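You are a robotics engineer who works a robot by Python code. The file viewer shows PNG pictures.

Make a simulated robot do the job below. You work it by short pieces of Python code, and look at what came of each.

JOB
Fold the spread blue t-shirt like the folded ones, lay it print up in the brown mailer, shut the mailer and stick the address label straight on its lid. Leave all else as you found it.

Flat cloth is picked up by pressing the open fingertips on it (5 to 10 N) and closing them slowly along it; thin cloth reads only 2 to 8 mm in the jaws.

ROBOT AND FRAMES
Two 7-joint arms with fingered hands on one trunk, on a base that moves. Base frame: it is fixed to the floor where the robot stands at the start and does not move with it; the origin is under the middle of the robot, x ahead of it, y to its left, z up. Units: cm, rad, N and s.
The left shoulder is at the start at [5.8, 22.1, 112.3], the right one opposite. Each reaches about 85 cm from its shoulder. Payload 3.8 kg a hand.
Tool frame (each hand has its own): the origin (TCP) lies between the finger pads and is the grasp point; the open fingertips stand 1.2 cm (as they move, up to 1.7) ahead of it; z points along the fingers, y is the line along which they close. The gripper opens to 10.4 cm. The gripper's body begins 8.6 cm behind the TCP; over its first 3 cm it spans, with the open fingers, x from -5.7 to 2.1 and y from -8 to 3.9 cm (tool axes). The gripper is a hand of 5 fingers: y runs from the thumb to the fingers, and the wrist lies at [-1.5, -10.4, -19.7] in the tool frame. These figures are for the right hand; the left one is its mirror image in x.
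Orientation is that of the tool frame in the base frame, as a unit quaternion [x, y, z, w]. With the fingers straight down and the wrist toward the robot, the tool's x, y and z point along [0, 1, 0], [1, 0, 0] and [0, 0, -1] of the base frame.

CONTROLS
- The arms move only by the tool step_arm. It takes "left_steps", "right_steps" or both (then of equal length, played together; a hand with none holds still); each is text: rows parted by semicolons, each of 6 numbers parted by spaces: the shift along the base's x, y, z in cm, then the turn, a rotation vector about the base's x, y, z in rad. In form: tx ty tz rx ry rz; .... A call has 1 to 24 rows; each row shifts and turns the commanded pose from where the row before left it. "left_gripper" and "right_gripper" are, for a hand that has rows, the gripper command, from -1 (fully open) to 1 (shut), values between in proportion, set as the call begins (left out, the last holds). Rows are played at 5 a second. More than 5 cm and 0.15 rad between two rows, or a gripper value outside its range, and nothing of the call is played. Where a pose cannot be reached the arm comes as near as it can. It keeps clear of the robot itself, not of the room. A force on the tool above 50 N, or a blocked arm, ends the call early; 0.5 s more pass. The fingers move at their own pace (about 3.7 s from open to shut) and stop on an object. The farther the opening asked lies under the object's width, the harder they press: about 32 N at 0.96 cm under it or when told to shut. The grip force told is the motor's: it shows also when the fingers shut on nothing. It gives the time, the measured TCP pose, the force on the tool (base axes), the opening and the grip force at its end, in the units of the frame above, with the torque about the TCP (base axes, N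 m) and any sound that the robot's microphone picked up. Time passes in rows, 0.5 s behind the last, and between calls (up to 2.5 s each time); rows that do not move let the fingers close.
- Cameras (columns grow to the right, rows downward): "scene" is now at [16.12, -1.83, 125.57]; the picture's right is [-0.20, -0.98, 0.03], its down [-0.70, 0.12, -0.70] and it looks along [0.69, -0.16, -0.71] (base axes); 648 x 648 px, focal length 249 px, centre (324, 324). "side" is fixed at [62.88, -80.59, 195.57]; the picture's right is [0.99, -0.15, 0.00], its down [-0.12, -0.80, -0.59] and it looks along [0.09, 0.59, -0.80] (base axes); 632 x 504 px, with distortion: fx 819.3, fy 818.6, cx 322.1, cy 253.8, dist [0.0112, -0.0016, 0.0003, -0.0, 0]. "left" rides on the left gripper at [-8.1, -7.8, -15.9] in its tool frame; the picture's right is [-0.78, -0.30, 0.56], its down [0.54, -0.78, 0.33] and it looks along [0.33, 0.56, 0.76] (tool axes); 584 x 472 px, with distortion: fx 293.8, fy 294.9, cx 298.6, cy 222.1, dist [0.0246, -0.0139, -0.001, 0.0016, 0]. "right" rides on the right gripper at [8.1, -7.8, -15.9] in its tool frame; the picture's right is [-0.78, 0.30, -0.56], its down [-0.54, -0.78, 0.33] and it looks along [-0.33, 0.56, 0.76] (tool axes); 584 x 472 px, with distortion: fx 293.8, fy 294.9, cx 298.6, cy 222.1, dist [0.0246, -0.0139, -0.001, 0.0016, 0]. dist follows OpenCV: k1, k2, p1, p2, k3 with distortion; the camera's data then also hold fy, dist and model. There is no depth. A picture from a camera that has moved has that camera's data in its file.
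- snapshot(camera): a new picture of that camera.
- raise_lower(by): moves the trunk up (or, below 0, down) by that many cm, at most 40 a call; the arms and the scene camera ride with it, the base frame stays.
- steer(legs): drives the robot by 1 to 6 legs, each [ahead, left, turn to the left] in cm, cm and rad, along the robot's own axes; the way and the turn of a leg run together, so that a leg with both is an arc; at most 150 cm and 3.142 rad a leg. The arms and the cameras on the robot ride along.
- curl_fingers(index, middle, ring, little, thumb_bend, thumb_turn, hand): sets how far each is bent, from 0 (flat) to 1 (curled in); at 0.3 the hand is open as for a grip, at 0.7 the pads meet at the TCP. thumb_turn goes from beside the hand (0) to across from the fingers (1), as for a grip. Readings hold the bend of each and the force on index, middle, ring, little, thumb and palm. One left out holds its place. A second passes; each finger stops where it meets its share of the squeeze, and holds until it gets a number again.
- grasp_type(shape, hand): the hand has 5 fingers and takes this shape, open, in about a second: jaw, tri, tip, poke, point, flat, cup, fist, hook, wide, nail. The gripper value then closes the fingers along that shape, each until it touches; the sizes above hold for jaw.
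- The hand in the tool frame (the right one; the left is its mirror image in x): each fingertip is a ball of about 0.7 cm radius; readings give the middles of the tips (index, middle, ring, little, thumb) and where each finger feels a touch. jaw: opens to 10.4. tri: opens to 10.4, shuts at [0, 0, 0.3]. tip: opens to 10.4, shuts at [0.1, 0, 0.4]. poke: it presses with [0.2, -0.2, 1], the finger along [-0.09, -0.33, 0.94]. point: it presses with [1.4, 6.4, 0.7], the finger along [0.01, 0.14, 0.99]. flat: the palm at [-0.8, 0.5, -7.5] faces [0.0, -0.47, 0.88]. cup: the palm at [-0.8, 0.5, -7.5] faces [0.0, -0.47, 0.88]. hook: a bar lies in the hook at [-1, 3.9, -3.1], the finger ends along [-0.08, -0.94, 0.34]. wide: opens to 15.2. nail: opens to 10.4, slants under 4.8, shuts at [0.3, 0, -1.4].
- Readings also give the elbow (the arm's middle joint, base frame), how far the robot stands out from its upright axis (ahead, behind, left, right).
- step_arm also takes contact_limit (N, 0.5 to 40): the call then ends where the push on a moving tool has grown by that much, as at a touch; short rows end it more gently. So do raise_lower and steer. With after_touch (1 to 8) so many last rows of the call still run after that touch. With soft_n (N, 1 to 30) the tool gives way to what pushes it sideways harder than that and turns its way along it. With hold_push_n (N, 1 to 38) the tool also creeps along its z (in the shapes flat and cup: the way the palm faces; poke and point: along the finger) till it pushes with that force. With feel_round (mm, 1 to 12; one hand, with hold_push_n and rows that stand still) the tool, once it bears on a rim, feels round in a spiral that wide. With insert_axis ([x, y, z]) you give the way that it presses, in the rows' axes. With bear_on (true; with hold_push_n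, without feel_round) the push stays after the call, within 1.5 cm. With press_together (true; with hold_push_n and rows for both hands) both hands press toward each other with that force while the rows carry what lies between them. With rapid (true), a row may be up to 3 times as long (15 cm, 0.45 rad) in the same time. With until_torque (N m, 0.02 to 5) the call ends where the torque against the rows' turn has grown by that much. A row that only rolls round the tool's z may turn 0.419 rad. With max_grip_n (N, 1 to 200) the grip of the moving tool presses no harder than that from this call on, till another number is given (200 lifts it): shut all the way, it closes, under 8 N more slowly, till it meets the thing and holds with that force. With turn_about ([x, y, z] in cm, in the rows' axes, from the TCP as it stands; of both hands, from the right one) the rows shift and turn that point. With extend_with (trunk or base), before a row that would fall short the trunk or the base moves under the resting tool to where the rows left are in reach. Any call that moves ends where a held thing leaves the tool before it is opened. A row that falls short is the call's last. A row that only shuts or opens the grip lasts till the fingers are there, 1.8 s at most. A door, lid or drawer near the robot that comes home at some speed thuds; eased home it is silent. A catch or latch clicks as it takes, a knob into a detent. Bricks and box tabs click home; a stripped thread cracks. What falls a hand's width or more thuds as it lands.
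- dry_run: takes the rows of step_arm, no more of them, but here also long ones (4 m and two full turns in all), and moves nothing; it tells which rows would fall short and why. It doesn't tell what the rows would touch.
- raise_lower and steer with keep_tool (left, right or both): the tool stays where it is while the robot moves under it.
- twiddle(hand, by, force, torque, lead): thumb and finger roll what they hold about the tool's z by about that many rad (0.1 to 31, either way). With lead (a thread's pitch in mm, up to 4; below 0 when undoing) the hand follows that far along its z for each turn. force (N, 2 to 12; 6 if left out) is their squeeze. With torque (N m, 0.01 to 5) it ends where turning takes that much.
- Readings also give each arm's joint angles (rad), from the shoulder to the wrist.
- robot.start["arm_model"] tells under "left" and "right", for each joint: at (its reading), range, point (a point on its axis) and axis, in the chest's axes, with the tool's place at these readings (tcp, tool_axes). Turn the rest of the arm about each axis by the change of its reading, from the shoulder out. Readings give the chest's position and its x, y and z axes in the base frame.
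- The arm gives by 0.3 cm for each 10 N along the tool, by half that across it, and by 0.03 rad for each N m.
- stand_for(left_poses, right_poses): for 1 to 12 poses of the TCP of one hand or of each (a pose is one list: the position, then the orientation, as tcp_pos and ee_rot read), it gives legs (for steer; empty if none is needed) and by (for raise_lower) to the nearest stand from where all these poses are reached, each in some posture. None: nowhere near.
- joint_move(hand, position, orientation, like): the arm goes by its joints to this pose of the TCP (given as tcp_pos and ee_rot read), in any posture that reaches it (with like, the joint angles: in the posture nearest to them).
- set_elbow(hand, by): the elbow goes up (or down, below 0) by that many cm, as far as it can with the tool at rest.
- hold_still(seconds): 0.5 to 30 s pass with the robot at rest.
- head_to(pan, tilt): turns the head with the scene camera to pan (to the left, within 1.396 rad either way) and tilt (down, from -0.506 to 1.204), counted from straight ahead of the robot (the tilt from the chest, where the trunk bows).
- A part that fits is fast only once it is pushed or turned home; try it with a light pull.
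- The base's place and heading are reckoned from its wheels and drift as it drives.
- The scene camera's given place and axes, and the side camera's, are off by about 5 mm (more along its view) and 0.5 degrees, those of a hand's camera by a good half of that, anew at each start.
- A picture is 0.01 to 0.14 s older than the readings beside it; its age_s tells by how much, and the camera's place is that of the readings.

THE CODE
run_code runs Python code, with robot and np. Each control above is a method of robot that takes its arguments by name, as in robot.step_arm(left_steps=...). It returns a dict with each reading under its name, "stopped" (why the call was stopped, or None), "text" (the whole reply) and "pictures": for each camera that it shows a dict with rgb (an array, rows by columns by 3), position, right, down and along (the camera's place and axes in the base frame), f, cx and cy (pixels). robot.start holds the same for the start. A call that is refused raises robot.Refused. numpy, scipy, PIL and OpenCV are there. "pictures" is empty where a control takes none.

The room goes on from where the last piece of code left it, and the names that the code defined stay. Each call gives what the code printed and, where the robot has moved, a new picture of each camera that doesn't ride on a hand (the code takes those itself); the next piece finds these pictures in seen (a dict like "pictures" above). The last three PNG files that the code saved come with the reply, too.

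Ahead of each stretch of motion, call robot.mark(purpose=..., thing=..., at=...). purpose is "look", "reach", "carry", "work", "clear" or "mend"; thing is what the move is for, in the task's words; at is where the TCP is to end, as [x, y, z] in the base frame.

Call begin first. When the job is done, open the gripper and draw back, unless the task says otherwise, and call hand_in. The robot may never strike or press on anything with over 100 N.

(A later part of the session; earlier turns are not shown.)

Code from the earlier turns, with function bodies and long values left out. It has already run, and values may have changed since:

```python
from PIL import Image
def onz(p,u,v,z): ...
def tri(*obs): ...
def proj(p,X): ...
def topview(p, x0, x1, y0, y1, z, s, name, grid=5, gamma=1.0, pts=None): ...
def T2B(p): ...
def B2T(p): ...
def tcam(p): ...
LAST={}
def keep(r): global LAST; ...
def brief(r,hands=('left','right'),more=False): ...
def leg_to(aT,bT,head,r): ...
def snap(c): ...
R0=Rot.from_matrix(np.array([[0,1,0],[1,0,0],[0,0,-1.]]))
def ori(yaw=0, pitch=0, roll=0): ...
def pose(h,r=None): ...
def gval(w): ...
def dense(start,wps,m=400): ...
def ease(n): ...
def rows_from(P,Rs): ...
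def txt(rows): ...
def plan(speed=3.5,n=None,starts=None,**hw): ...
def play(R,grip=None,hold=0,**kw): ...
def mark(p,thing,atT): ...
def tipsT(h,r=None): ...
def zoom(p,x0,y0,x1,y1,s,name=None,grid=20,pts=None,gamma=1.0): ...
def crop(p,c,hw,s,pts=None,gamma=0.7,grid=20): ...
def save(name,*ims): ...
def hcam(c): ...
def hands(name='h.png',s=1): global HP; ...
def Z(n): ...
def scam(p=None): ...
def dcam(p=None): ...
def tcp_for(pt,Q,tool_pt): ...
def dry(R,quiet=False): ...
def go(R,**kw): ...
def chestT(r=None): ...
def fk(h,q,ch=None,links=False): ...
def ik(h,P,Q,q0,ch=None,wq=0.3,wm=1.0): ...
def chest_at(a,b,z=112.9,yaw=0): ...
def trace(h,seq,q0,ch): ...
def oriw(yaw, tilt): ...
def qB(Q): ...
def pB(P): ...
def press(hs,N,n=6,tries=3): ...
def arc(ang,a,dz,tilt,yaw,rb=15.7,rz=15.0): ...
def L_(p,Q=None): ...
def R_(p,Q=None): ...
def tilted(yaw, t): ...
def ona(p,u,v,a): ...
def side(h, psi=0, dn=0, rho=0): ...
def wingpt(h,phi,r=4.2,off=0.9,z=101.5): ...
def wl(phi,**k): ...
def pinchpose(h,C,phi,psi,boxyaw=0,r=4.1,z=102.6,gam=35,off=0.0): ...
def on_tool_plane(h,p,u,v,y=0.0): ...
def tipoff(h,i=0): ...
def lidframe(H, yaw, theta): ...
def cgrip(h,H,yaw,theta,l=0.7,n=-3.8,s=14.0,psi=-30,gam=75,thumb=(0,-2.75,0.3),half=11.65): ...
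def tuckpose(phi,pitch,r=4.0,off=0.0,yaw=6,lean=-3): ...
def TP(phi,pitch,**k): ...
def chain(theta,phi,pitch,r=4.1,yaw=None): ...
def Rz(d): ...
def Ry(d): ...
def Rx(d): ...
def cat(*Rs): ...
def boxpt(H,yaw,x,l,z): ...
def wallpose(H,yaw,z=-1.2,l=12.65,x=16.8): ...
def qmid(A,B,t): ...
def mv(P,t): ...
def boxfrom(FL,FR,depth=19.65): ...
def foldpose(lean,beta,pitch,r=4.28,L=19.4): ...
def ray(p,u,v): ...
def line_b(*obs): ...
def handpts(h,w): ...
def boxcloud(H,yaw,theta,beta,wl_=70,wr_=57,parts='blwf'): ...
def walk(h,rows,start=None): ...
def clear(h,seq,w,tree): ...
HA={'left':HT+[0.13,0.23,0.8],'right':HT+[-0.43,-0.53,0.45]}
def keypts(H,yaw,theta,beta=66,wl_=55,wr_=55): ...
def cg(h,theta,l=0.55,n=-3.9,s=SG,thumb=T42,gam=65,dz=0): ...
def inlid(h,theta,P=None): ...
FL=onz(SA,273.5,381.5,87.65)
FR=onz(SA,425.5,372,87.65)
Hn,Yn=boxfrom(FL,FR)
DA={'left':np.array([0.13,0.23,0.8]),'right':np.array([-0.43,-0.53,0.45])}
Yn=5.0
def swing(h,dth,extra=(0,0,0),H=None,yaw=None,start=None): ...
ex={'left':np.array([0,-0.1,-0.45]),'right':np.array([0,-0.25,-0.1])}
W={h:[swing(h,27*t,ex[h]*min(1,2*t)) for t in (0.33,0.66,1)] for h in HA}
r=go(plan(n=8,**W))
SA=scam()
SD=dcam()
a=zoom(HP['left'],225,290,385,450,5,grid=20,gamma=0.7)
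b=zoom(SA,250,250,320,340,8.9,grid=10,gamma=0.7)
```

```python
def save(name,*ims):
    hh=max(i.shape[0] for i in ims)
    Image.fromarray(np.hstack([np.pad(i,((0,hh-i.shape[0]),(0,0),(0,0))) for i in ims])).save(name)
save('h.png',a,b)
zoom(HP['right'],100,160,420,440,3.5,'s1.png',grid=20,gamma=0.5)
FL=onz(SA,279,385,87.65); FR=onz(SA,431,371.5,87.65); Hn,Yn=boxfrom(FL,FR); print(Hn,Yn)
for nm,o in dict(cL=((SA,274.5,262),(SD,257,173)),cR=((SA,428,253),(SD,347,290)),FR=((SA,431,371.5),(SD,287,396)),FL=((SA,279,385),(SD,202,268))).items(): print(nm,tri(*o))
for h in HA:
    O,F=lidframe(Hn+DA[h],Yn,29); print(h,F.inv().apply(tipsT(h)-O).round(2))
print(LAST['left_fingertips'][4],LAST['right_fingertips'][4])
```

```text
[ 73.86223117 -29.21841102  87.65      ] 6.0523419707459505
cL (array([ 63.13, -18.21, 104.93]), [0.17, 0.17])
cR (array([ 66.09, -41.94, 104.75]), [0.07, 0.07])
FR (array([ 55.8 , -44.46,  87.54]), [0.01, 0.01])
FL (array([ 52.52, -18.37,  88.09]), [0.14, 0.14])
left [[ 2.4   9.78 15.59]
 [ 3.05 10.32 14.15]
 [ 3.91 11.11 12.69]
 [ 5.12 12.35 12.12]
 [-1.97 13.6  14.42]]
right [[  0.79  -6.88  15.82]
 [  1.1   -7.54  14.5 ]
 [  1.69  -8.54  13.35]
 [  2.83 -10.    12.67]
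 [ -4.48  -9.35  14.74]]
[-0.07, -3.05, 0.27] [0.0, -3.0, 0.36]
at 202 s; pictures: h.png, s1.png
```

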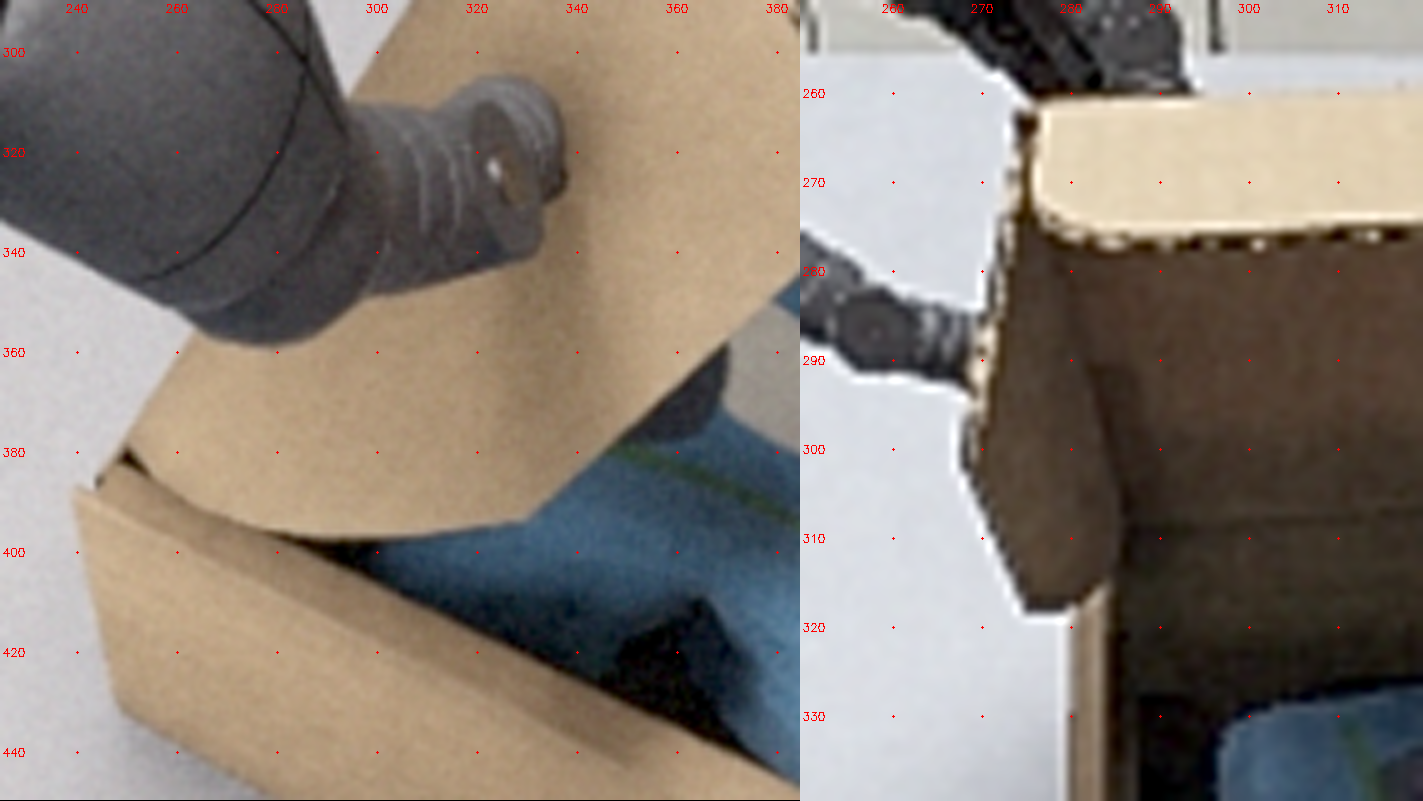

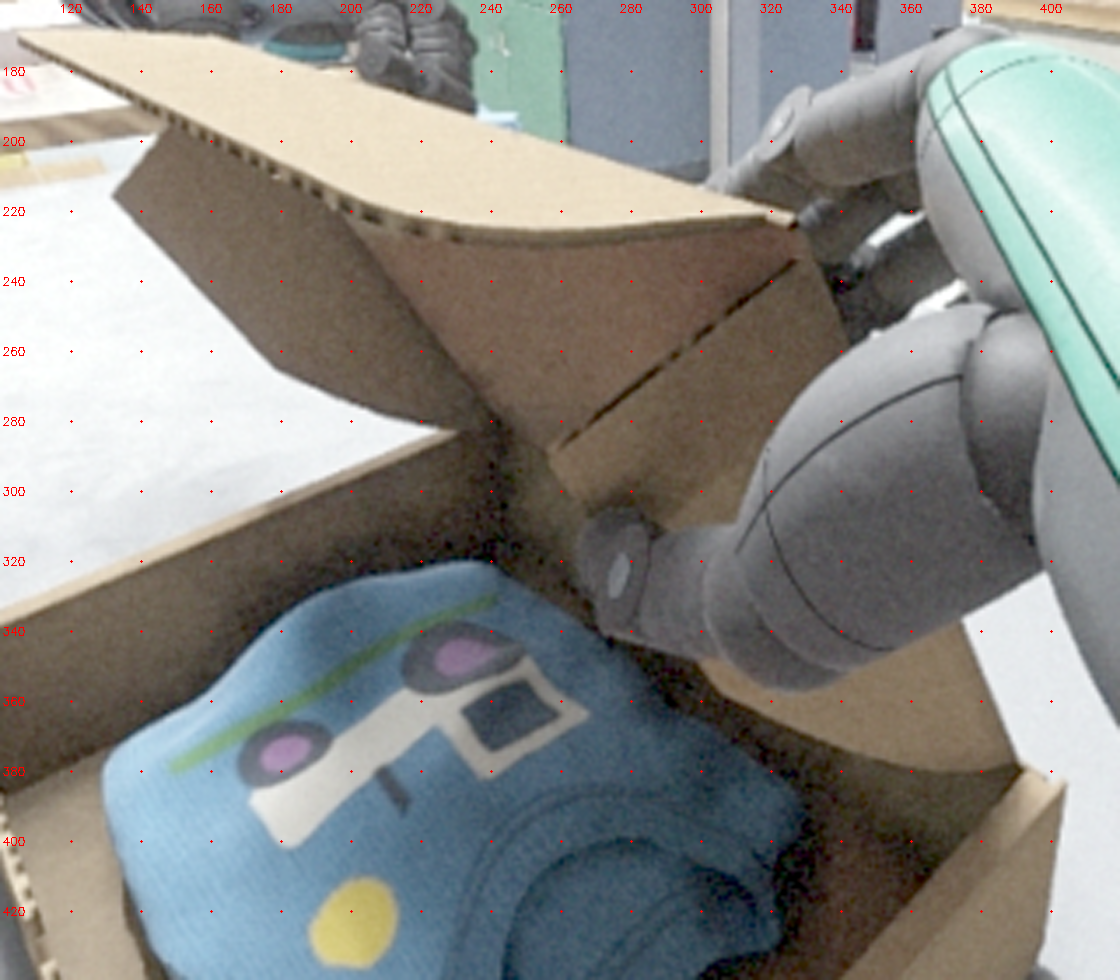

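```python
O,F=lidframe(Hn+DA['left'],Yn,29); P,Q=pose('left')
W=[(P+F.apply([-1.55,0.5,0.3]),Q),(P+F.apply([-1.7,-1.45,0.3]),Q)]
mark('work','mailer left wing',W[-1][0])
r=go(plan(n=7,left=W)); brief(r)
SA=scam(); SD=dcam(); hands('h.png')
zoom(SA,220,200,450,410,4,'s1.png',grid=20,gamma=0.8)
print(LAST['left_fingertips'][4],LAST['right_fingertips'][4])
```

```text
t 204.1 stopped: None
  left tcpT [ 64.7  -19.3  101.21] F_T [0.1 3.  1.2] w 4.4 gf 0.0 ff [0.0, 0.0, 0.0, 0.0, 2.9, 0.1]
  right tcpT [ 65.58 -39.15 100.69] F_T [ 0.5 -1.4  0.9] w 4.12 gf 0.1 ff [2.5, 0.0, 0.1, 0.0, 1.8, 0.0]
  > left_touch: [-, -, -, -, [-0.1, -2.58, 0.74]]
  > right_touch: [[0.67, 2.16, 0.45], -, -, -, [0.05, -2.31, 0.64]]
  > left joints allow a turn about the tool's z of: [2.618, -3.491]
[-0.01, -3.12, 0.28] [-0.02, -2.86, 0.28]
at 204 s; pictures: scene, side, h.png, s1.png
```

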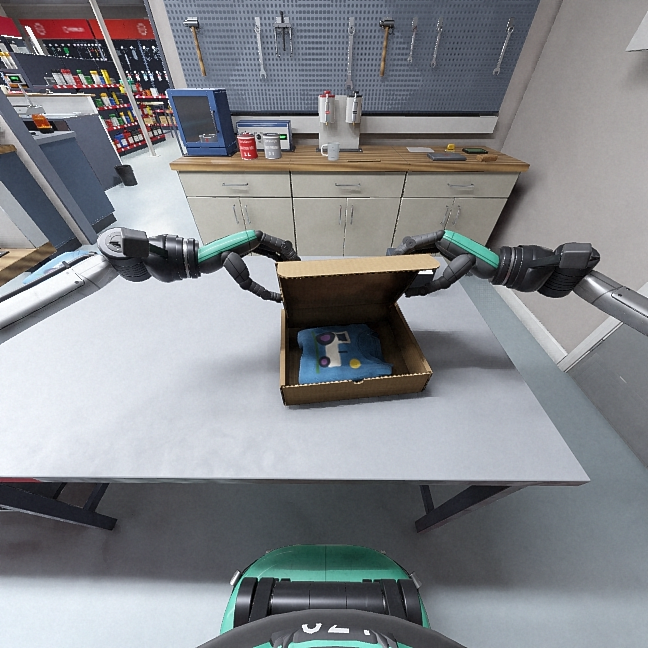

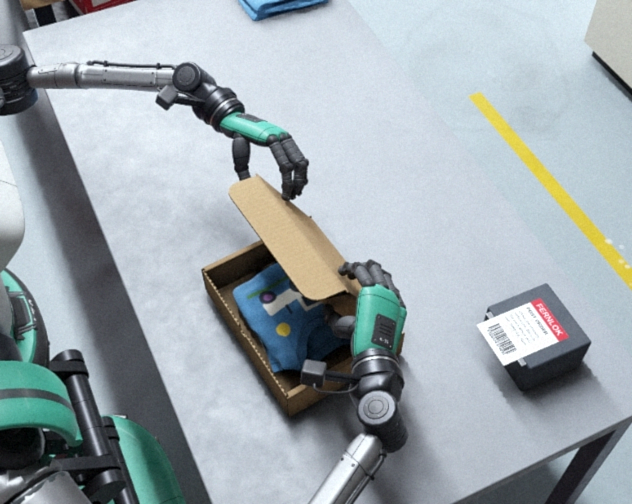

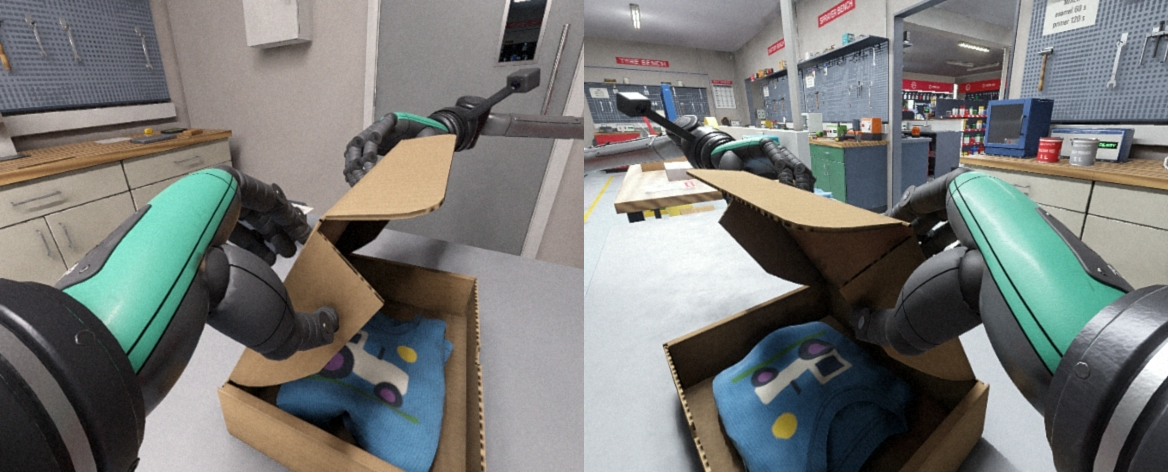

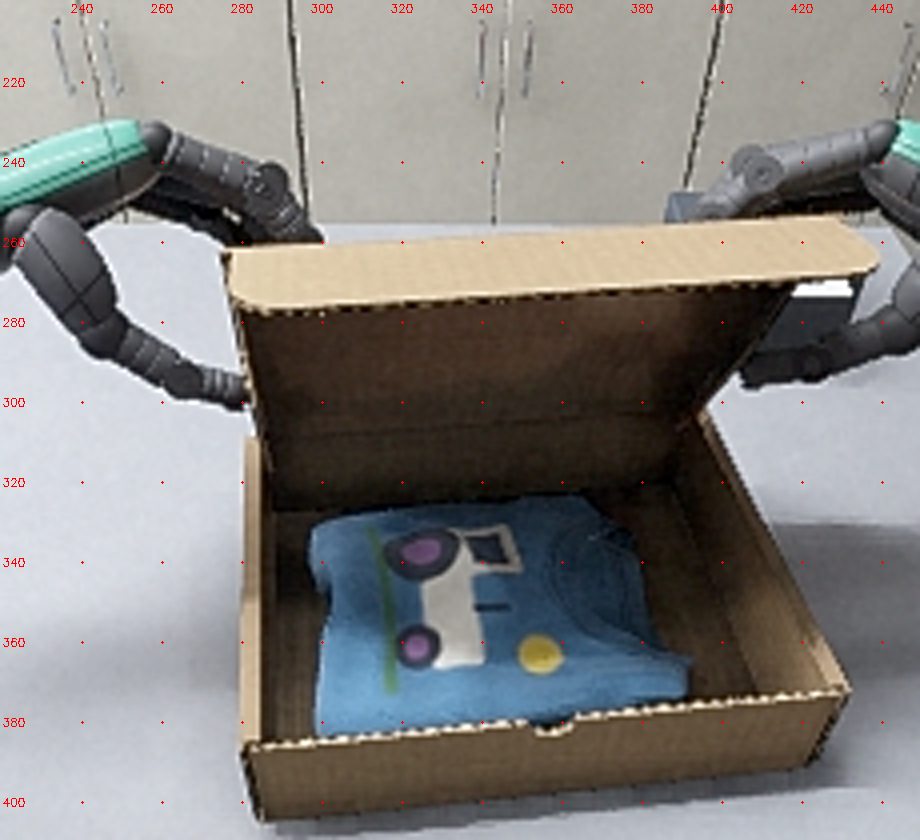

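```python
Hn=Hn+[0,-0.12,0]; Yn=6.2
ts=(0.25,0.5,0.75,1)
W={'left':[swing('left',32*t,Rz(Yn).apply([0,0.3*max(0,2*t-1),0])) for t in ts],
   'right':[swing('right',32*t,Rz(Yn).apply([0,-1.2*max(0,2*t-1),0])) for t in ts]}
R=plan(n=9,**W)
T=boxcloud(Hn+[0,0,0.45],Yn,60,66,parts='b')
for h in R: print(h,clear(h,walk(h,R[h]),4.3,T))
mark('work','mailer lid',W['right'][-1][0])
r=go(R); brief(r)
SA=scam(); SD=dcam(); hands('h.png')
zoom(SA,230,230,470,420,4,'s1.png',grid=20,gamma=0.8)
zoom(SD,170,150,430,430,3.5,'s2.png',grid=20,gamma=0.8)
```

```text
left [10.3, 9.7, 8.8, 7.9, 6.9, 5.8, 4.8, 4.0, 3.6]
right [10.5, 9.8, 8.9, 8.0, 7.0, 5.8, 4.6, 3.7, 3.2]
t 207.2 stopped: None
  left tcpT [ 59.15 -19.62  94.88] F_T [ 0.  -0.3  0.9] w 4.17 gf 0.0 ff [0.0, 0.0, 0.0, 0.1, 0.1, 0.0]
  right tcpT [ 60.34 -40.87  94.08] F_T [0.1 0.5 2.1] w 4.08 gf 0.1 ff [3.1, 0.0, 0.0, 0.0, 1.6, 0.1]
  > right_touch: [[0.7, 2.33, 0.62], -, -, -, [0.13, -2.44, 0.72]]
  > left joints allow a turn about the tool's z of: [2.793, -0.349]
  > right joints allow a turn about the tool's z of: [1.047, -2.443]
at 207 s; pictures: scene, side, h.png, s1.png, s2.png
```

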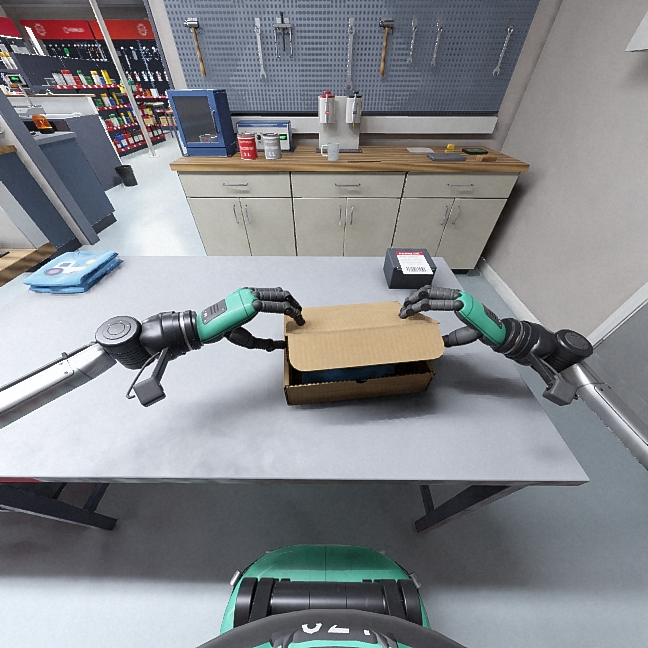

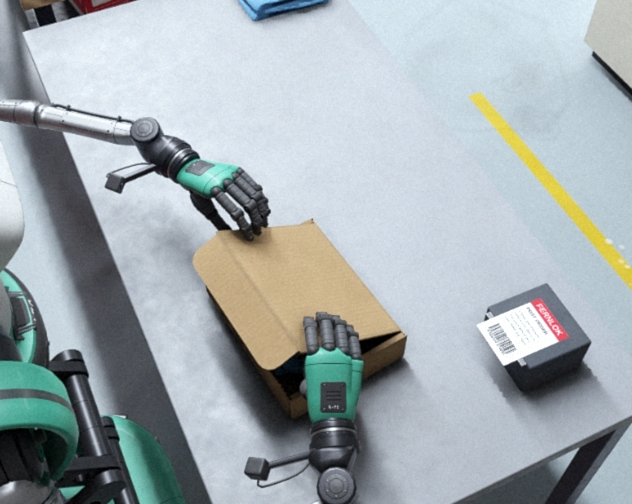

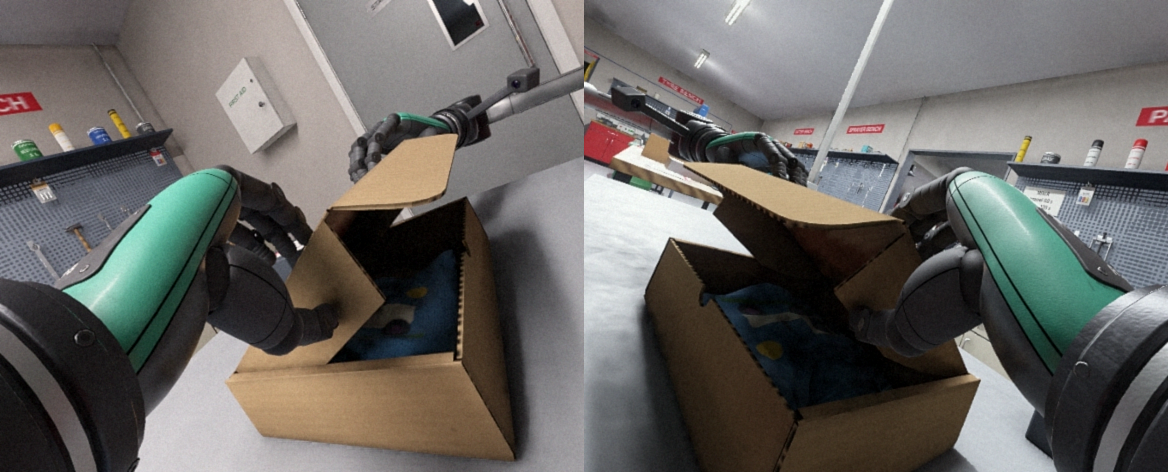

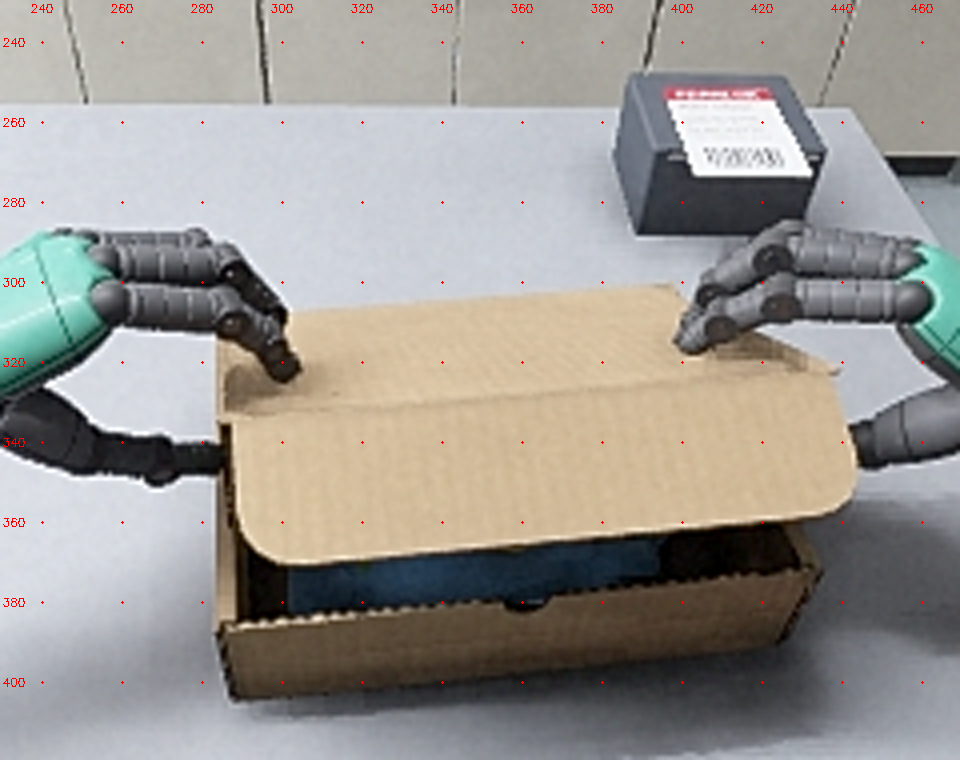

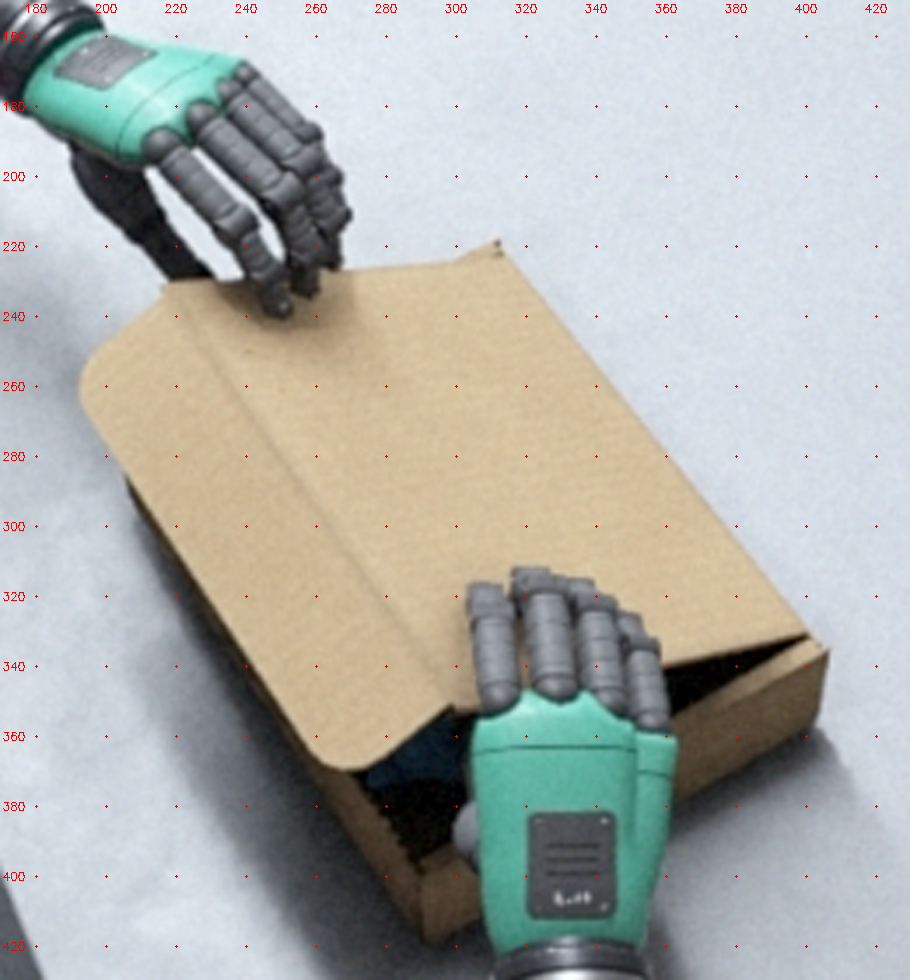

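```python
FL=onz(SA,283,385,87.65); FR=onz(SA,435,372,87.65); Hn,Yn=boxfrom(FL,FR); print(FL,FR,Hn,Yn)
cL=tri((SA,284,334),(SD,216.5,231)); cR=tri((SA,439,321.5),(SD,298.5,353)); print(cL,cR)
print('BR',tri((HP['right'],395,377),(SD,406.5,335)),'BL',onz(SD,311.5,218,87.65),onz(SD,406.5,335,87.65))
def inbox(P,H=None,y=None):
    d=Rz(-(Yn if y is None else y)).apply(np.atleast_2d(P)-(Hn if H is None else H)); d[:,0]*=-1; return d.round(2)
print(inbox([cL[0],cR[0]]))
for h in HA: print(h,inbox(tipsT(h)-DA[h])[[0,1,4]])
def bp(x,l,z,h='right'): return boxpt(Hn+DA[h],Yn,x,l,z)
TF=(-0.25,0.65,0.4)
def flappose(phi,beta,pitch,r=3.8,off=0.0,l=0.0,L=19.4):
    f=np.radians(phi); u=np.radians(phi-beta)
    x=L*np.cos(f)+r*np.cos(u)-(0.87+off)*np.sin(u); z=L*np.sin(f)+r*np.sin(u)+(0.87+off)*np.cos(u)
    Q=Rz(Yn)*ori(0,pitch); return (tcp_for(bp(x,l-0.25,z),Q,TF),Q)
PR,QR=pose('right'); PL,QL=pose('left')
pre=flappose(29,66,-32,r=3.9,off=2.0)
W1=(PR+Rz(Yn).apply([0,-6.0,0.7]),QR)
Ra=plan(n=5,right=[W1],left=[(PL+lidframe(Hn,Yn,60)[1].apply([-0.6,0.3,0]),QL)])
Rb=plan(speed=3.2,starts={'right':W1},right=[(bp(22,-16.5,10.5),qmid(QR,pre[1],0.35)),(bp(25.5,-8,13),qmid(QR,pre[1],0.75)),pre])
OFF={h:DA[h] for h in DA}
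T=boxcloud(Hn,Yn,60,66,90,100)
R=cat(Ra,Rb); n=len(R['right'])
print(clear('right',walk('right',R['right']),np.maximum(0,4.1-0.56*np.maximum(0,np.arange(n)-4)),T))
print(pre[0]); dry(R)
Rc=plan(n=10,starts={'right':pre},right=[flappose(28,70,-34),flappose(23,85,-48),flappose(19,102,-65)])
print(flappose(19,102,-65)[0]); dry(cat(R,Rc))
```

```text
[ 52.96085675 -18.85211251  87.65      ] [ 55.63858264 -45.12419805  87.65      ] [ 73.84844335 -29.99569361  87.65      ] 5.819652747780336
(array([ 55.41, -19.82,  97.49]), [0.02, 0.02]) (array([ 58.25, -43.71,  97.19]), [0.14, 0.14])
BR (array([ 75.87, -42.61,  88.07]), [0.38, 0.38]) BL [ 72.52890055 -16.23246854  87.65      ] [ 76.09386571 -42.81022603  87.65      ]
[[ 17.31  11.99   9.84]
 [ 16.91 -12.06   9.54]]
left [[13.46  9.5   8.41]
 [11.88  9.95  8.22]
 [14.48 13.12  4.02]]
right [[13.51 -7.34  8.29]
 [12.07 -8.    7.98]
 [14.97 -9.91  3.23]]
[-0.4, -0.1, 0.0, 0.6, 1.3, 1.7, 2.4, 3.3, 4.4, 5.2, 5.7, 5.7, 6.0, 6.4, 6.0, 4.4, 2.8, 1.9]
[ 50.96207448 -32.81451077  97.44508367]
dry 18 rows: right hand would fall short: row 11, 12, 13, 14, 15, 16, 17, 18 (row 11: joint 4 at its end (1 is at the shoulder); short by 0.4 cm and 0.035 rad; the last pose is in reach with the trunk moved by 15.0 cm; with extend_with the robot looks for a place from which the rows are in reach)
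[ 53.21620138 -32.58476373  90.33032039]
dry 28 rows: right hand would fall short: row 6, 7, 8, 9, 10, 11, 12, 13, 14 (row 6: joint 4 at its end (1 is at the shoulder); short by 2.7 cm and 0.14 rad; another posture of the arm reaches the last pose; with extend_with the robot looks for a place from which the rows are in reach)
at 207 s; pictures: scene, side
```

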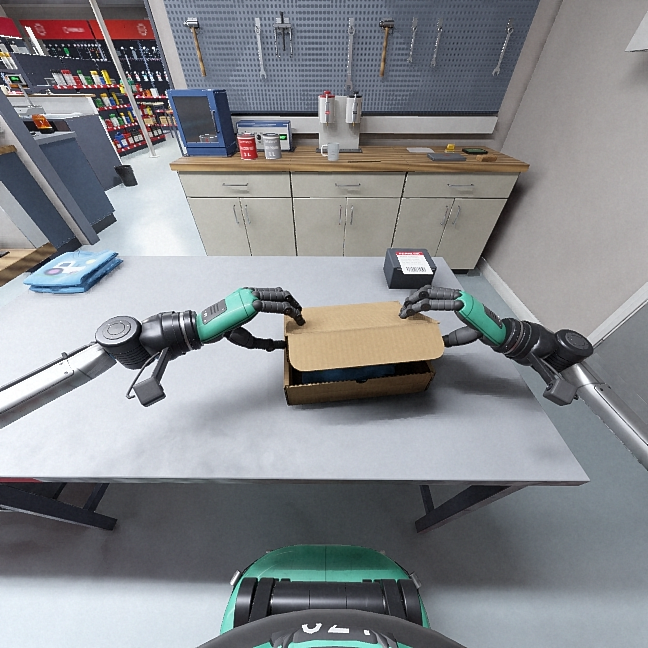

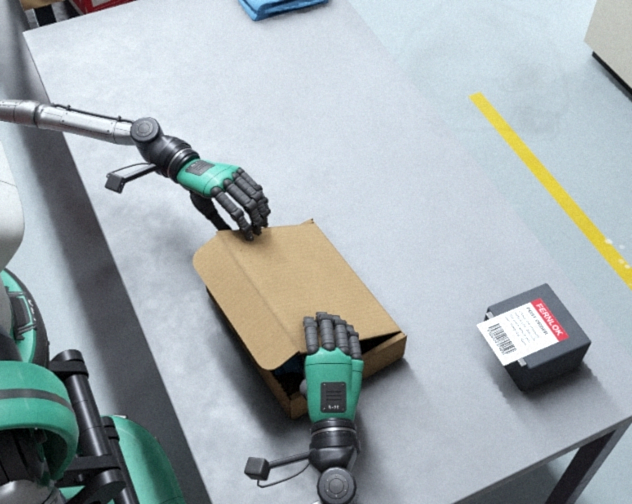

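```python
Hn=np.array([74.05,-29.8,87.65]); Yn=6.3
TFL=(0.25,0.65,0.4)
def flappose(phi,beta,pitch,r=3.8,off=0.0,l=0.0,L=19.5):
    f=np.radians(phi); u=np.radians(phi-beta)
    x=L*np.cos(f)+r*np.cos(u)-(0.87+off)*np.sin(u); z=L*np.sin(f)+r*np.sin(u)+(0.87+off)*np.cos(u)
    Q=Rz(Yn)*ori(0,pitch); return (tcp_for(bp(x,l+0.25,z,'left'),Q,TFL),Q)
pre=flappose(29,66,-32,r=3.9,off=1.6)
Ra=plan(speed=3.3,left=[(PL+Rz(Yn).apply([0,5.0,1.0]),QL),(bp(21.5,16.5,11,'left'),qmid(QL,pre[1],0.35)),(bp(25,8,13,'left'),qmid(QL,pre[1],0.75)),pre])
n=len(Ra['left'])
print(clear('left',walk('left',Ra['left']),np.maximum(0,4.1-0.56*np.maximum(0,np.arange(n)-3)),T))
print(pre[0]); dry(Ra)
def backpose(x=-0.9,z=-1.6,l=0.0,roll=28,lean=8):
    Q=Rz(Yn)*Ry(lean)*Rx(roll)*Rz(90)*R0
    return (tcp_for(bp(x,l,z),Q,(0.6,0.3,0.35)),Q)
bk=backpose(x=-2.2)
W1=(PR+Rz(Yn).apply([0,-6.0,0.7]),QR)
Rb=plan(speed=3.3,right=[W1,(bp(6,-17,9),qmid(QR,bk[1],0.45)),(bp(-3.5,-8,6),qmid(QR,bk[1],0.9)),bk])
n=len(Rb['right']); print(bk[0],clear('right',walk('right',Rb['right']),np.maximum(0,4.1-0.56*np.maximum(0,np.arange(n)-4)),T))
Rc=plan(n=10,starts={'left':pre},left=[flappose(28,70,-34),flappose(23,85,-48),flappose(19,102,-65)])
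print(flappose(19,102,-65)[0]); dry(cat(Ra,Rb,Rc))
X,rr=handpts('right',0); print(inbox(bk[0]+bk[1].apply(X)-DA['right'])[[0,3,6,28,31,34,35,47,49,50]])
```

```text
[-0.0, 1.8, 2.5, 2.6, 3.0, 4.3, 5.0, 5.2, 5.2, 5.5, 6.0, 5.6, 4.0, 2.3, 1.5]
[ 51.89594717 -32.03018234  97.52411043]
dry 15 rows: left hand would fall short: row 5, 6, 7, 8, 9, 10, 11, 12, 13 (row 5: joint 4 at its end (1 is at the shoulder); short by 0.4 cm and 0.017 rad; another posture of the arm reaches the last pose; with extend_with the robot looks for a place from which the rows are in reach)
[ 76.46765086 -30.44742344  86.58304951] [-0.3, -0.1, 1.5, 3.1, 5.3, 6.6, 6.4, 5.7, 5.6, 5.3, 4.3, 3.0, 2.1, 1.7]
[ 53.90174943 -31.8087397   90.71287721]
dry 39 rows: left hand would fall short: row 3, 4, 5, 6, 7, 8, 9, 10, 11, 12, 13, 14, 15, 16, 17, 18, 19, 20 (row 3: joint 4 at its end (1 is at the shoulder); short by 2.7 cm and 0.122 rad; another posture of the arm reaches the last pose; with extend_with the robot looks for a place from which the rows are in reach)
[[ -2.23   0.33  -1.37]
 [ -2.79   0.81   2.58]
 [ -3.46  -1.99   7.39]
 [ -2.73  -0.91  -2.1 ]
 [ -3.02  -4.13  -0.1 ]
 [ -3.51  -8.16   3.39]
 [ -4.05  -4.01   7.25]
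 [ -6.04 -18.86  10.66]
 [ -6.76 -18.86  10.56]
 [  3.76 -14.78   9.89]]
at 207 s; pictures: scene, side
```

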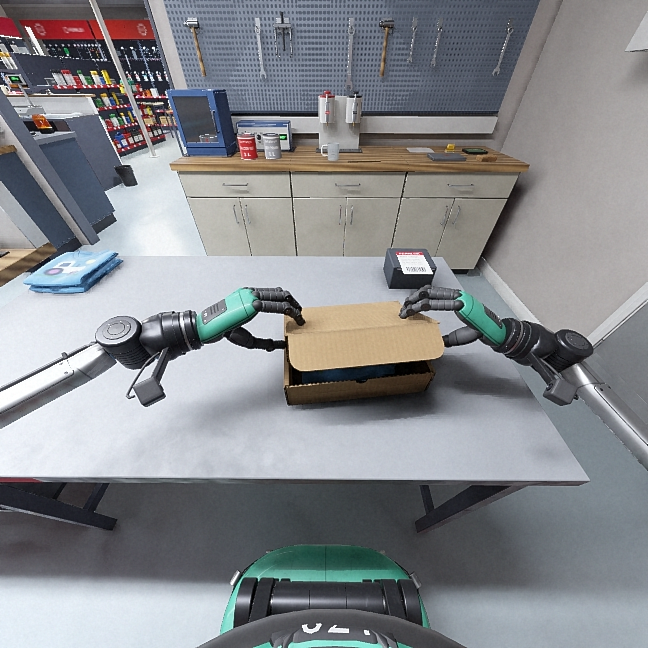

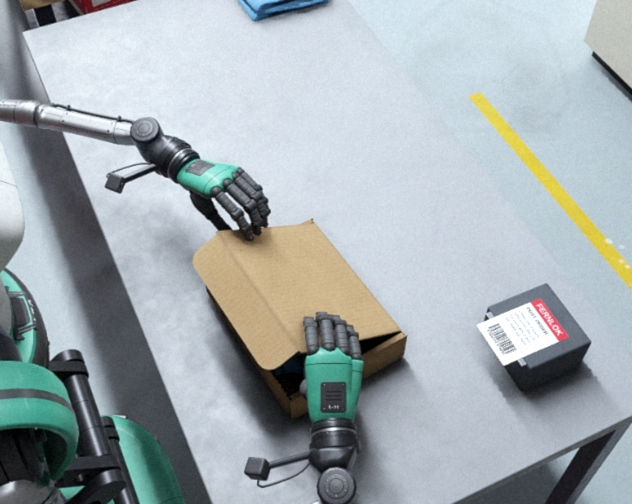

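```python
Ra=plan(speed=3.3,left=[(PL+Rz(Yn).apply([0,4.5,1.3]),QL),(bp(16.5,13,14,'left'),qmid(QL,pre[1],0.12)),(bp(20,2.5,15.5,'left'),qmid(QL,pre[1],0.55)),pre])
n=len(Ra['left']); seq=walk('left',Ra['left'])
print(clear('left',seq,np.maximum(0,4.1-0.56*np.maximum(0,np.arange(n)-3)),T))
print([round(float(np.linalg.norm(P+Q.apply([1.5,-10.4,-19.7])-[19,-4.5,112])),1) for P,Q in seq])
dry(Ra); dry(cat(Ra,Rb)); dry(cat(Ra,Rb,Rc))
```

```text
[-0.0, 1.8, 2.8, 3.0, 2.4, 3.1, 4.0, 4.7, 5.2, 5.4, 4.8, 4.0, 2.9, 2.0, 1.5]
[35.7, 35.8, 33.1, 29.3, 26.2, 23.5, 22.0, 21.7, 22.3, 23.3, 24.8, 26.7, 28.9, 30.6, 31.4]
dry 15 rows: left hand would fall short: row 5, 6, 7, 8, 9, 10, 11, 12, 13, 14, 15 (row 5: the arm can't take that pose from this posture; short by 0.9 cm and 0.035 rad; another posture of the arm reaches the last pose; with extend_with the robot looks for a place from which the rows are in reach)
dry 29 rows: left hand would fall short: row 3, 4, 5, 6, 7, 8, 9, 10, 11, 12, 13, 14, 15 (row 3: the arm can't take that pose from this posture; short by 3.1 cm and 0.14 rad; another posture of the arm reaches the last pose; with extend_with the robot looks for a place from which the rows are in reach)
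dry 39 rows: left hand would fall short: row 3, 4, 5, 6, 7, 8, 9, 10, 11, 12, 13, 14, 15, 16, 17, 18, 19, 20 (row 3: the arm can't take that pose from this posture; short by 3.1 cm and 0.14 rad; another posture of the arm reaches the last pose; with extend_with the robot looks for a place from which the rows are in reach)
at 207 s; pictures: scene, side
```

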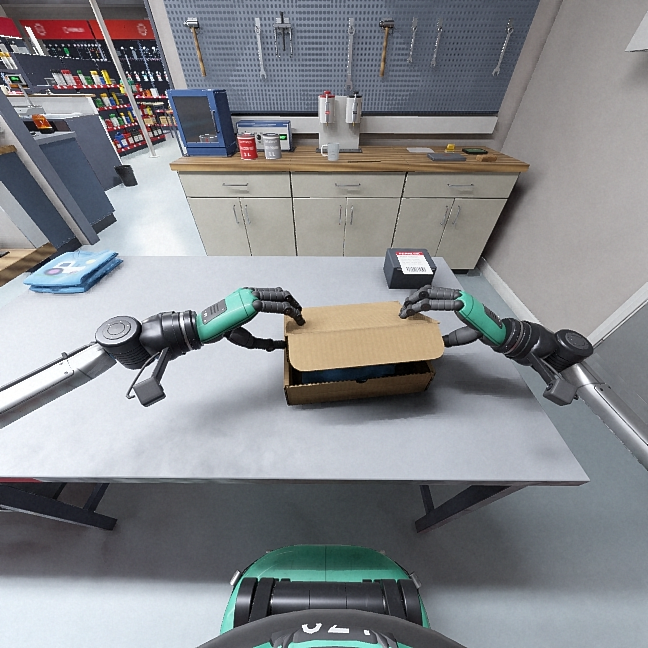

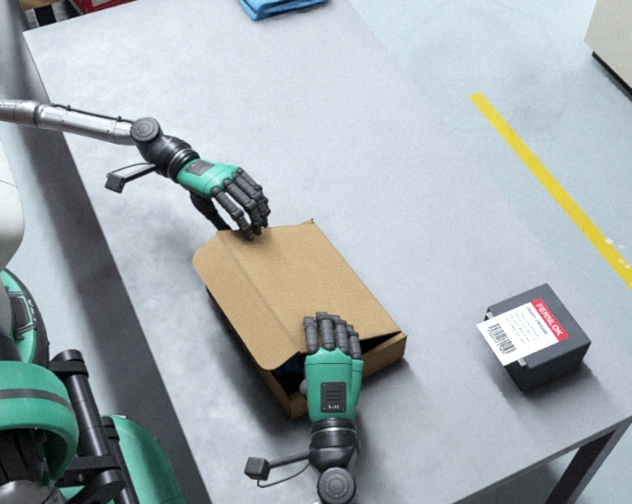

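```python
Qm=Rz(Yn)*ori(0,-62)
print(inbox(PL-DA['left']), PL+QL.apply([1.5,-10.4,-19.7]))
def tryA(w2,t2,w3,t3,w4,p4):
    Ra=plan(speed=3.3,left=[(PL+Rz(Yn).apply([0,4.6,0.4]),QL),(bp(*w2,'left'),qmid(QL,Qm,t2)),(bp(*w3,'left'),qmid(QL,Qm,t3)),(bp(*w4,'left'),Rz(Yn)*ori(0,p4)),pre])
    n=len(Ra['left']); seq=walk('left',Ra['left'])
    print(clear('left',seq,np.maximum(0,4.1-0.56*np.maximum(0,np.arange(n)-3)),T))
    print([round(float(np.linalg.norm(P+Q.apply([1.5,-10.4,-19.7])-[19,-4.5,112])),1) for P,Q in seq])
    print([round(float((P+Q.apply([1.5,-10.4,-19.7]))[2]),0) for P,Q in seq])
    dry(Ra); return Ra
Ra=tryA((20,15.5,6.5),0.35,(24.3,9,7.5),0.8,(24.3,2,9),-54)
dry(cat(Ra,Rb)); dry(cat(Ra,Rb,Rc))
```

```text
[[13.84 11.54  6.43]] [51.95166294  0.93250791 99.80752238]
[-0.1, 1.6, 1.8, 1.8, 1.9, 2.0, 1.7, 1.2, 1.0, 1.1, 1.6, 2.1, 2.7, 2.7, 2.4, 2.0, 1.7, 1.5]
[35.7, 36.0, 33.6, 30.0, 26.3, 23.3, 21.0, 19.4, 18.8, 19.4, 21.2, 23.8, 27.8, 30.3, 30.5, 30.9, 31.3, 31.4]
[100.0, 100.0, 100.0, 100.0, 99.0, 99.0, 98.0, 98.0, 98.0, 97.0, 97.0, 98.0, 100.0, 101.0, 104.0, 106.0, 108.0, 109.0]
dry 18 rows: left hand would fall short: row 6, 7, 8, 9, 10, 11, 12, 13, 14 (row 6: joint 4 at its end (1 is at the shoulder); short by 1.2 cm and 0.087 rad; another posture of the arm reaches the last pose; with extend_with the robot looks for a place from which the rows are in reach)
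dry 32 rows: left hand would fall short: row 3, 4, 5, 6, 7, 8, 9, 10, 11, 12, 13, 14, 15, 16 (row 3: joint 4 at its end (1 is at the shoulder); short by 1.2 cm and 0.07 rad; another posture of the arm reaches the last pose; with extend_with the robot looks for a place from which the rows are in reach)
dry 42 rows: left hand would fall short: row 3, 4, 5, 6, 7, 8, 9, 10, 11, 12, 13, 14, 15, 16, 17, 18, 19, 20, 21 (row 3: joint 4 at its end (1 is at the shoulder); short by 1.2 cm and 0.07 rad; another posture of the arm reaches the last pose; with extend_with the robot looks for a place from which the rows are in reach)
at 207 s; pictures: scene, side
```

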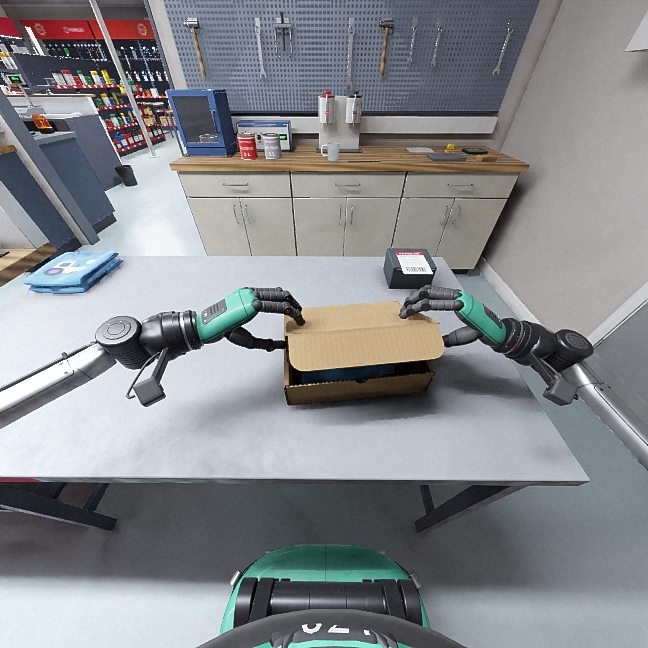

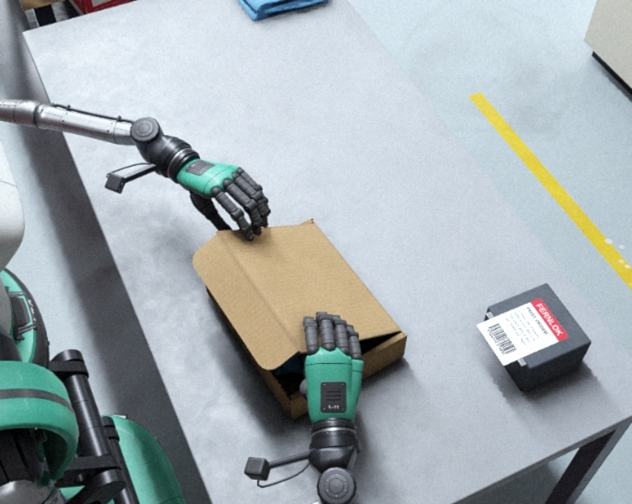

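```python
def tryB(wps):
    Ra=plan(speed=3.4,left=[(PL+Rz(Yn).apply([0.3,4.4,1.2]),QL)]+[(bp(*w,'left'),qmid(QL,pre[1],t)) for w,t in wps]+[pre])
    n=len(Ra['left']); seq=walk('left',Ra['left'])
    print(clear('left',seq,np.maximum(0,4.1-0.56*np.maximum(0,np.arange(n)-3)),T))
    print([round(float(np.linalg.norm(P+Q.apply([1.5,-10.4,-19.7])-[19,-4.5,112])),1) for P,Q in seq])
    dry(Ra); return Ra
Ra=tryB([((10.5,12.5,11),0.15),((11.5,3,12.3),0.6),((19,0.3,14),0.97)])
dry(cat(Ra,Rb)); dry(cat(Ra,Rb,Rc))
```

```text
[-0.0, 1.8, 3.1, 2.2, 1.6, 1.9, 2.1, 2.4, 2.7, 3.0, 2.9, 2.6, 3.3, 3.4, 2.2, 1.5]
[35.7, 36.0, 34.8, 33.7, 31.4, 29.7, 28.7, 28.5, 28.9, 29.4, 29.6, 30.1, 31.2, 31.5, 31.4, 31.4]
dry 16 rows: every row is in reach
dry 30 rows: right hand would fall short: row 13, 14, 15 (row 13: the arm is stretched; short by 2.3 cm and 0.052 rad; the last pose is in reach with the trunk moved by -15.0 cm; with extend_with the robot looks for a place from which the rows are in reach)
dry 40 rows: right hand would fall short: row 13, 14, 15, 16, 17, 18, 19, 20 (row 13: the arm is stretched; short by 2.3 cm and 0.052 rad; the last pose is in reach with the trunk moved by -15.0 cm; with extend_with the robot looks for a place from which the rows are in reach)
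at 207 s; pictures: scene, side
```

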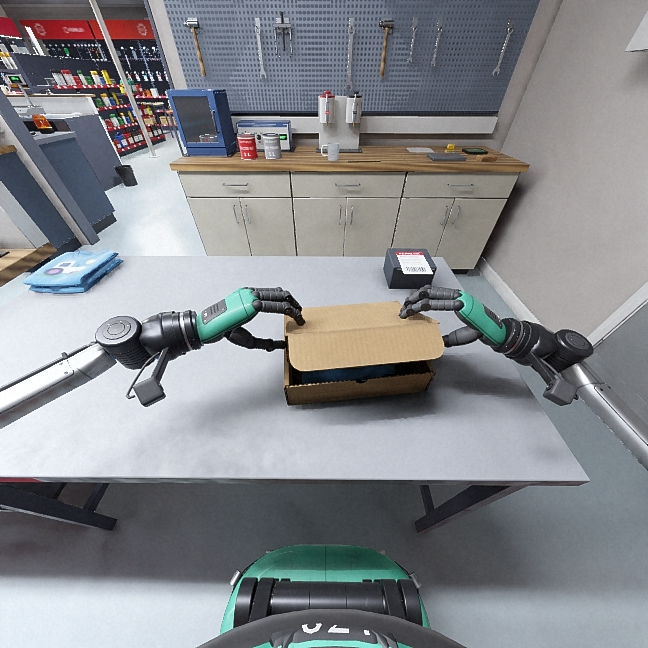

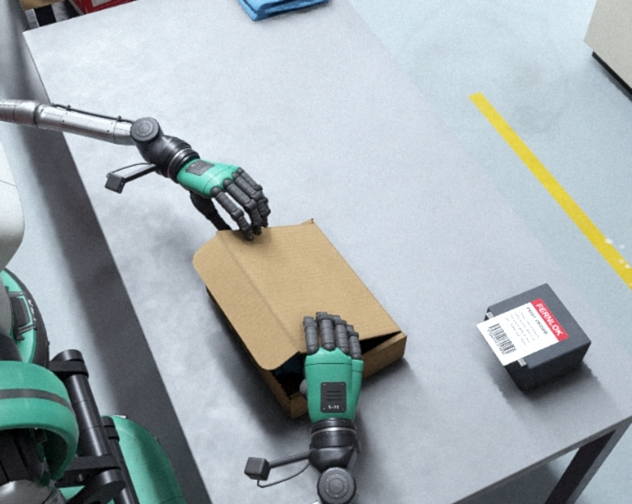

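```python
Tl=boxcloud(Hn,Yn,57,66,90,100,parts='lwf')
X,rr=handpts('right',0)
for yaw,roll,lean in [(90,28,0),(90,28,-8),(80,25,0),(80,25,-6),(70,22,0),(70,22,-6),(90,20,-10),(60,20,0),(100,20,-12)]:
    Q=Rz(Yn)*Ry(lean)*Rx(roll)*Rz(yaw)*R0
    P=tcp_for(bp(-0.9,0,-1.5),Q,(0.6,0.3,0.35))
    B=inbox(P+Q.apply(X)-DA['right']); low=B[:,2]<0.2
    k=np.argmax(np.where(low,B[:,0]+rr,-99)); sh=(B[k,0]+rr[k])+0.15
    P=P+Rz(Yn).apply([sh,0,0]); W=P+Q.apply(X)-DA['right']
    print(yaw,roll,lean,'contact pt',k,B[k],'shift',round(sh,2),'lid clr',round(float((Tl.query(W)[0]-rr).min()),2),int(np.argmin(Tl.query(W)[0]-rr)),'wrist d',round(float(np.linalg.norm(P+Q.apply([-1.5,-10.4,-19.7])-[19,-48.7,112])),1))
print(np.linalg.norm(bk[0]+bk[1].apply([-1.5,-10.4,-19.7])-[19,-48.7,112]))
```

```text
90 28 0 contact pt 0 [-0.9   0.33 -1.27] shift -0.0 lid clr 0.18 1 wrist d 61.0
90 28 -8 contact pt 1 [-0.68  0.49  0.03] shift 0.22 lid clr 0.19 1 wrist d 59.5
80 25 0 contact pt 0 [-0.97  0.34 -1.29] shift -0.07 lid clr 0.17 31 wrist d 58.9
80 25 -6 contact pt 1 [-0.94  0.55  0.03] shift -0.04 lid clr 0.02 31 wrist d 57.5
70 22 0 contact pt 30 [-0.69 -2.99 -0.3 ] shift 0.26 lid clr 0.12 31 wrist d 57.1
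70 22 -6 contact pt 30 [-0.57 -2.99 -0.33] shift 0.38 lid clr 0.02 31 wrist d 55.8
90 20 -10 contact pt 1 [-0.65  0.7  -0.06] shift 0.25 lid clr 0.15 1 wrist d 58.0
60 20 0 contact pt 30 [-0.29 -2.88 -0.18] shift 0.66 lid clr 0.13 31 wrist d 55.4
100 20 -12 contact pt 1 [-0.4   0.68 -0.11] shift 0.5 lid clr 0.16 1 wrist d 59.3
64.07989490522323
at 207 s; pictures: none, as the robot has not moved
```

```python
def backpose(x=-0.9,z=-1.6,l=0.0,roll=26,lean=-3,yaw=85):
    Q=Rz(Yn)*Ry(lean)*Rx(roll)*Rz(yaw)*R0
    return (tcp_for(bp(x,l,z),Q,(0.6,0.3,0.35)),Q)
bk=backpose(x=-2.0)
Rb=plan(speed=3.3,right=[W1,(bp(6,-17,9),qmid(QR,bk[1],0.45)),(bp(-2.0,-8,6),qmid(QR,bk[1],0.9)),bk])
assert dry(cat(Ra,Rb,Rc))
mark('reach','mailer tuck flap',pre[0])
r=go(Ra,grip={'left':1}); brief(r)
SA=scam(); SD=dcam(); hands('h.png')
zoom(SD,150,130,430,430,3.5,'s2.png',grid=20,gamma=0.8,pts=list(tipsT('left')-DA['left']))
print(inbox(tipsT('left')-DA['left']))
```

```text
dry 39 rows: every row is in reach
t 212.0 stopped: None
  left tcpT [ 51.87 -32.14  97.55] F_T [ 0.1 -0.   1. ] w 0.0 gf 17.3 ff [0.0, 0.1, 0.1, 0.1, 0.0, 0.0]
  right tcpT [ 60.38 -40.87  94.05] F_T [ 0.1 -0.3  0.5] w 4.12 gf 0.2 ff [1.7, 0.1, 0.0, 0.0, 1.6, 0.1]
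  > right_touch: [[0.81, 2.34, 0.63], -, -, -, [0.2, -2.39, 0.7]]
  > left joints allow a turn about the tool's z of: [5.061, -0.175]
[[ 2.158e+01 -6.900e-01  9.000e+00]
 [ 2.203e+01  1.000e+00  8.930e+00]
 [ 2.209e+01  2.640e+00  9.190e+00]
 [ 2.258e+01  4.240e+00  1.040e+01]
 [ 2.274e+01 -2.000e-02  8.620e+00]]
at 212 s; pictures: scene, side, h.png, s2.png
```

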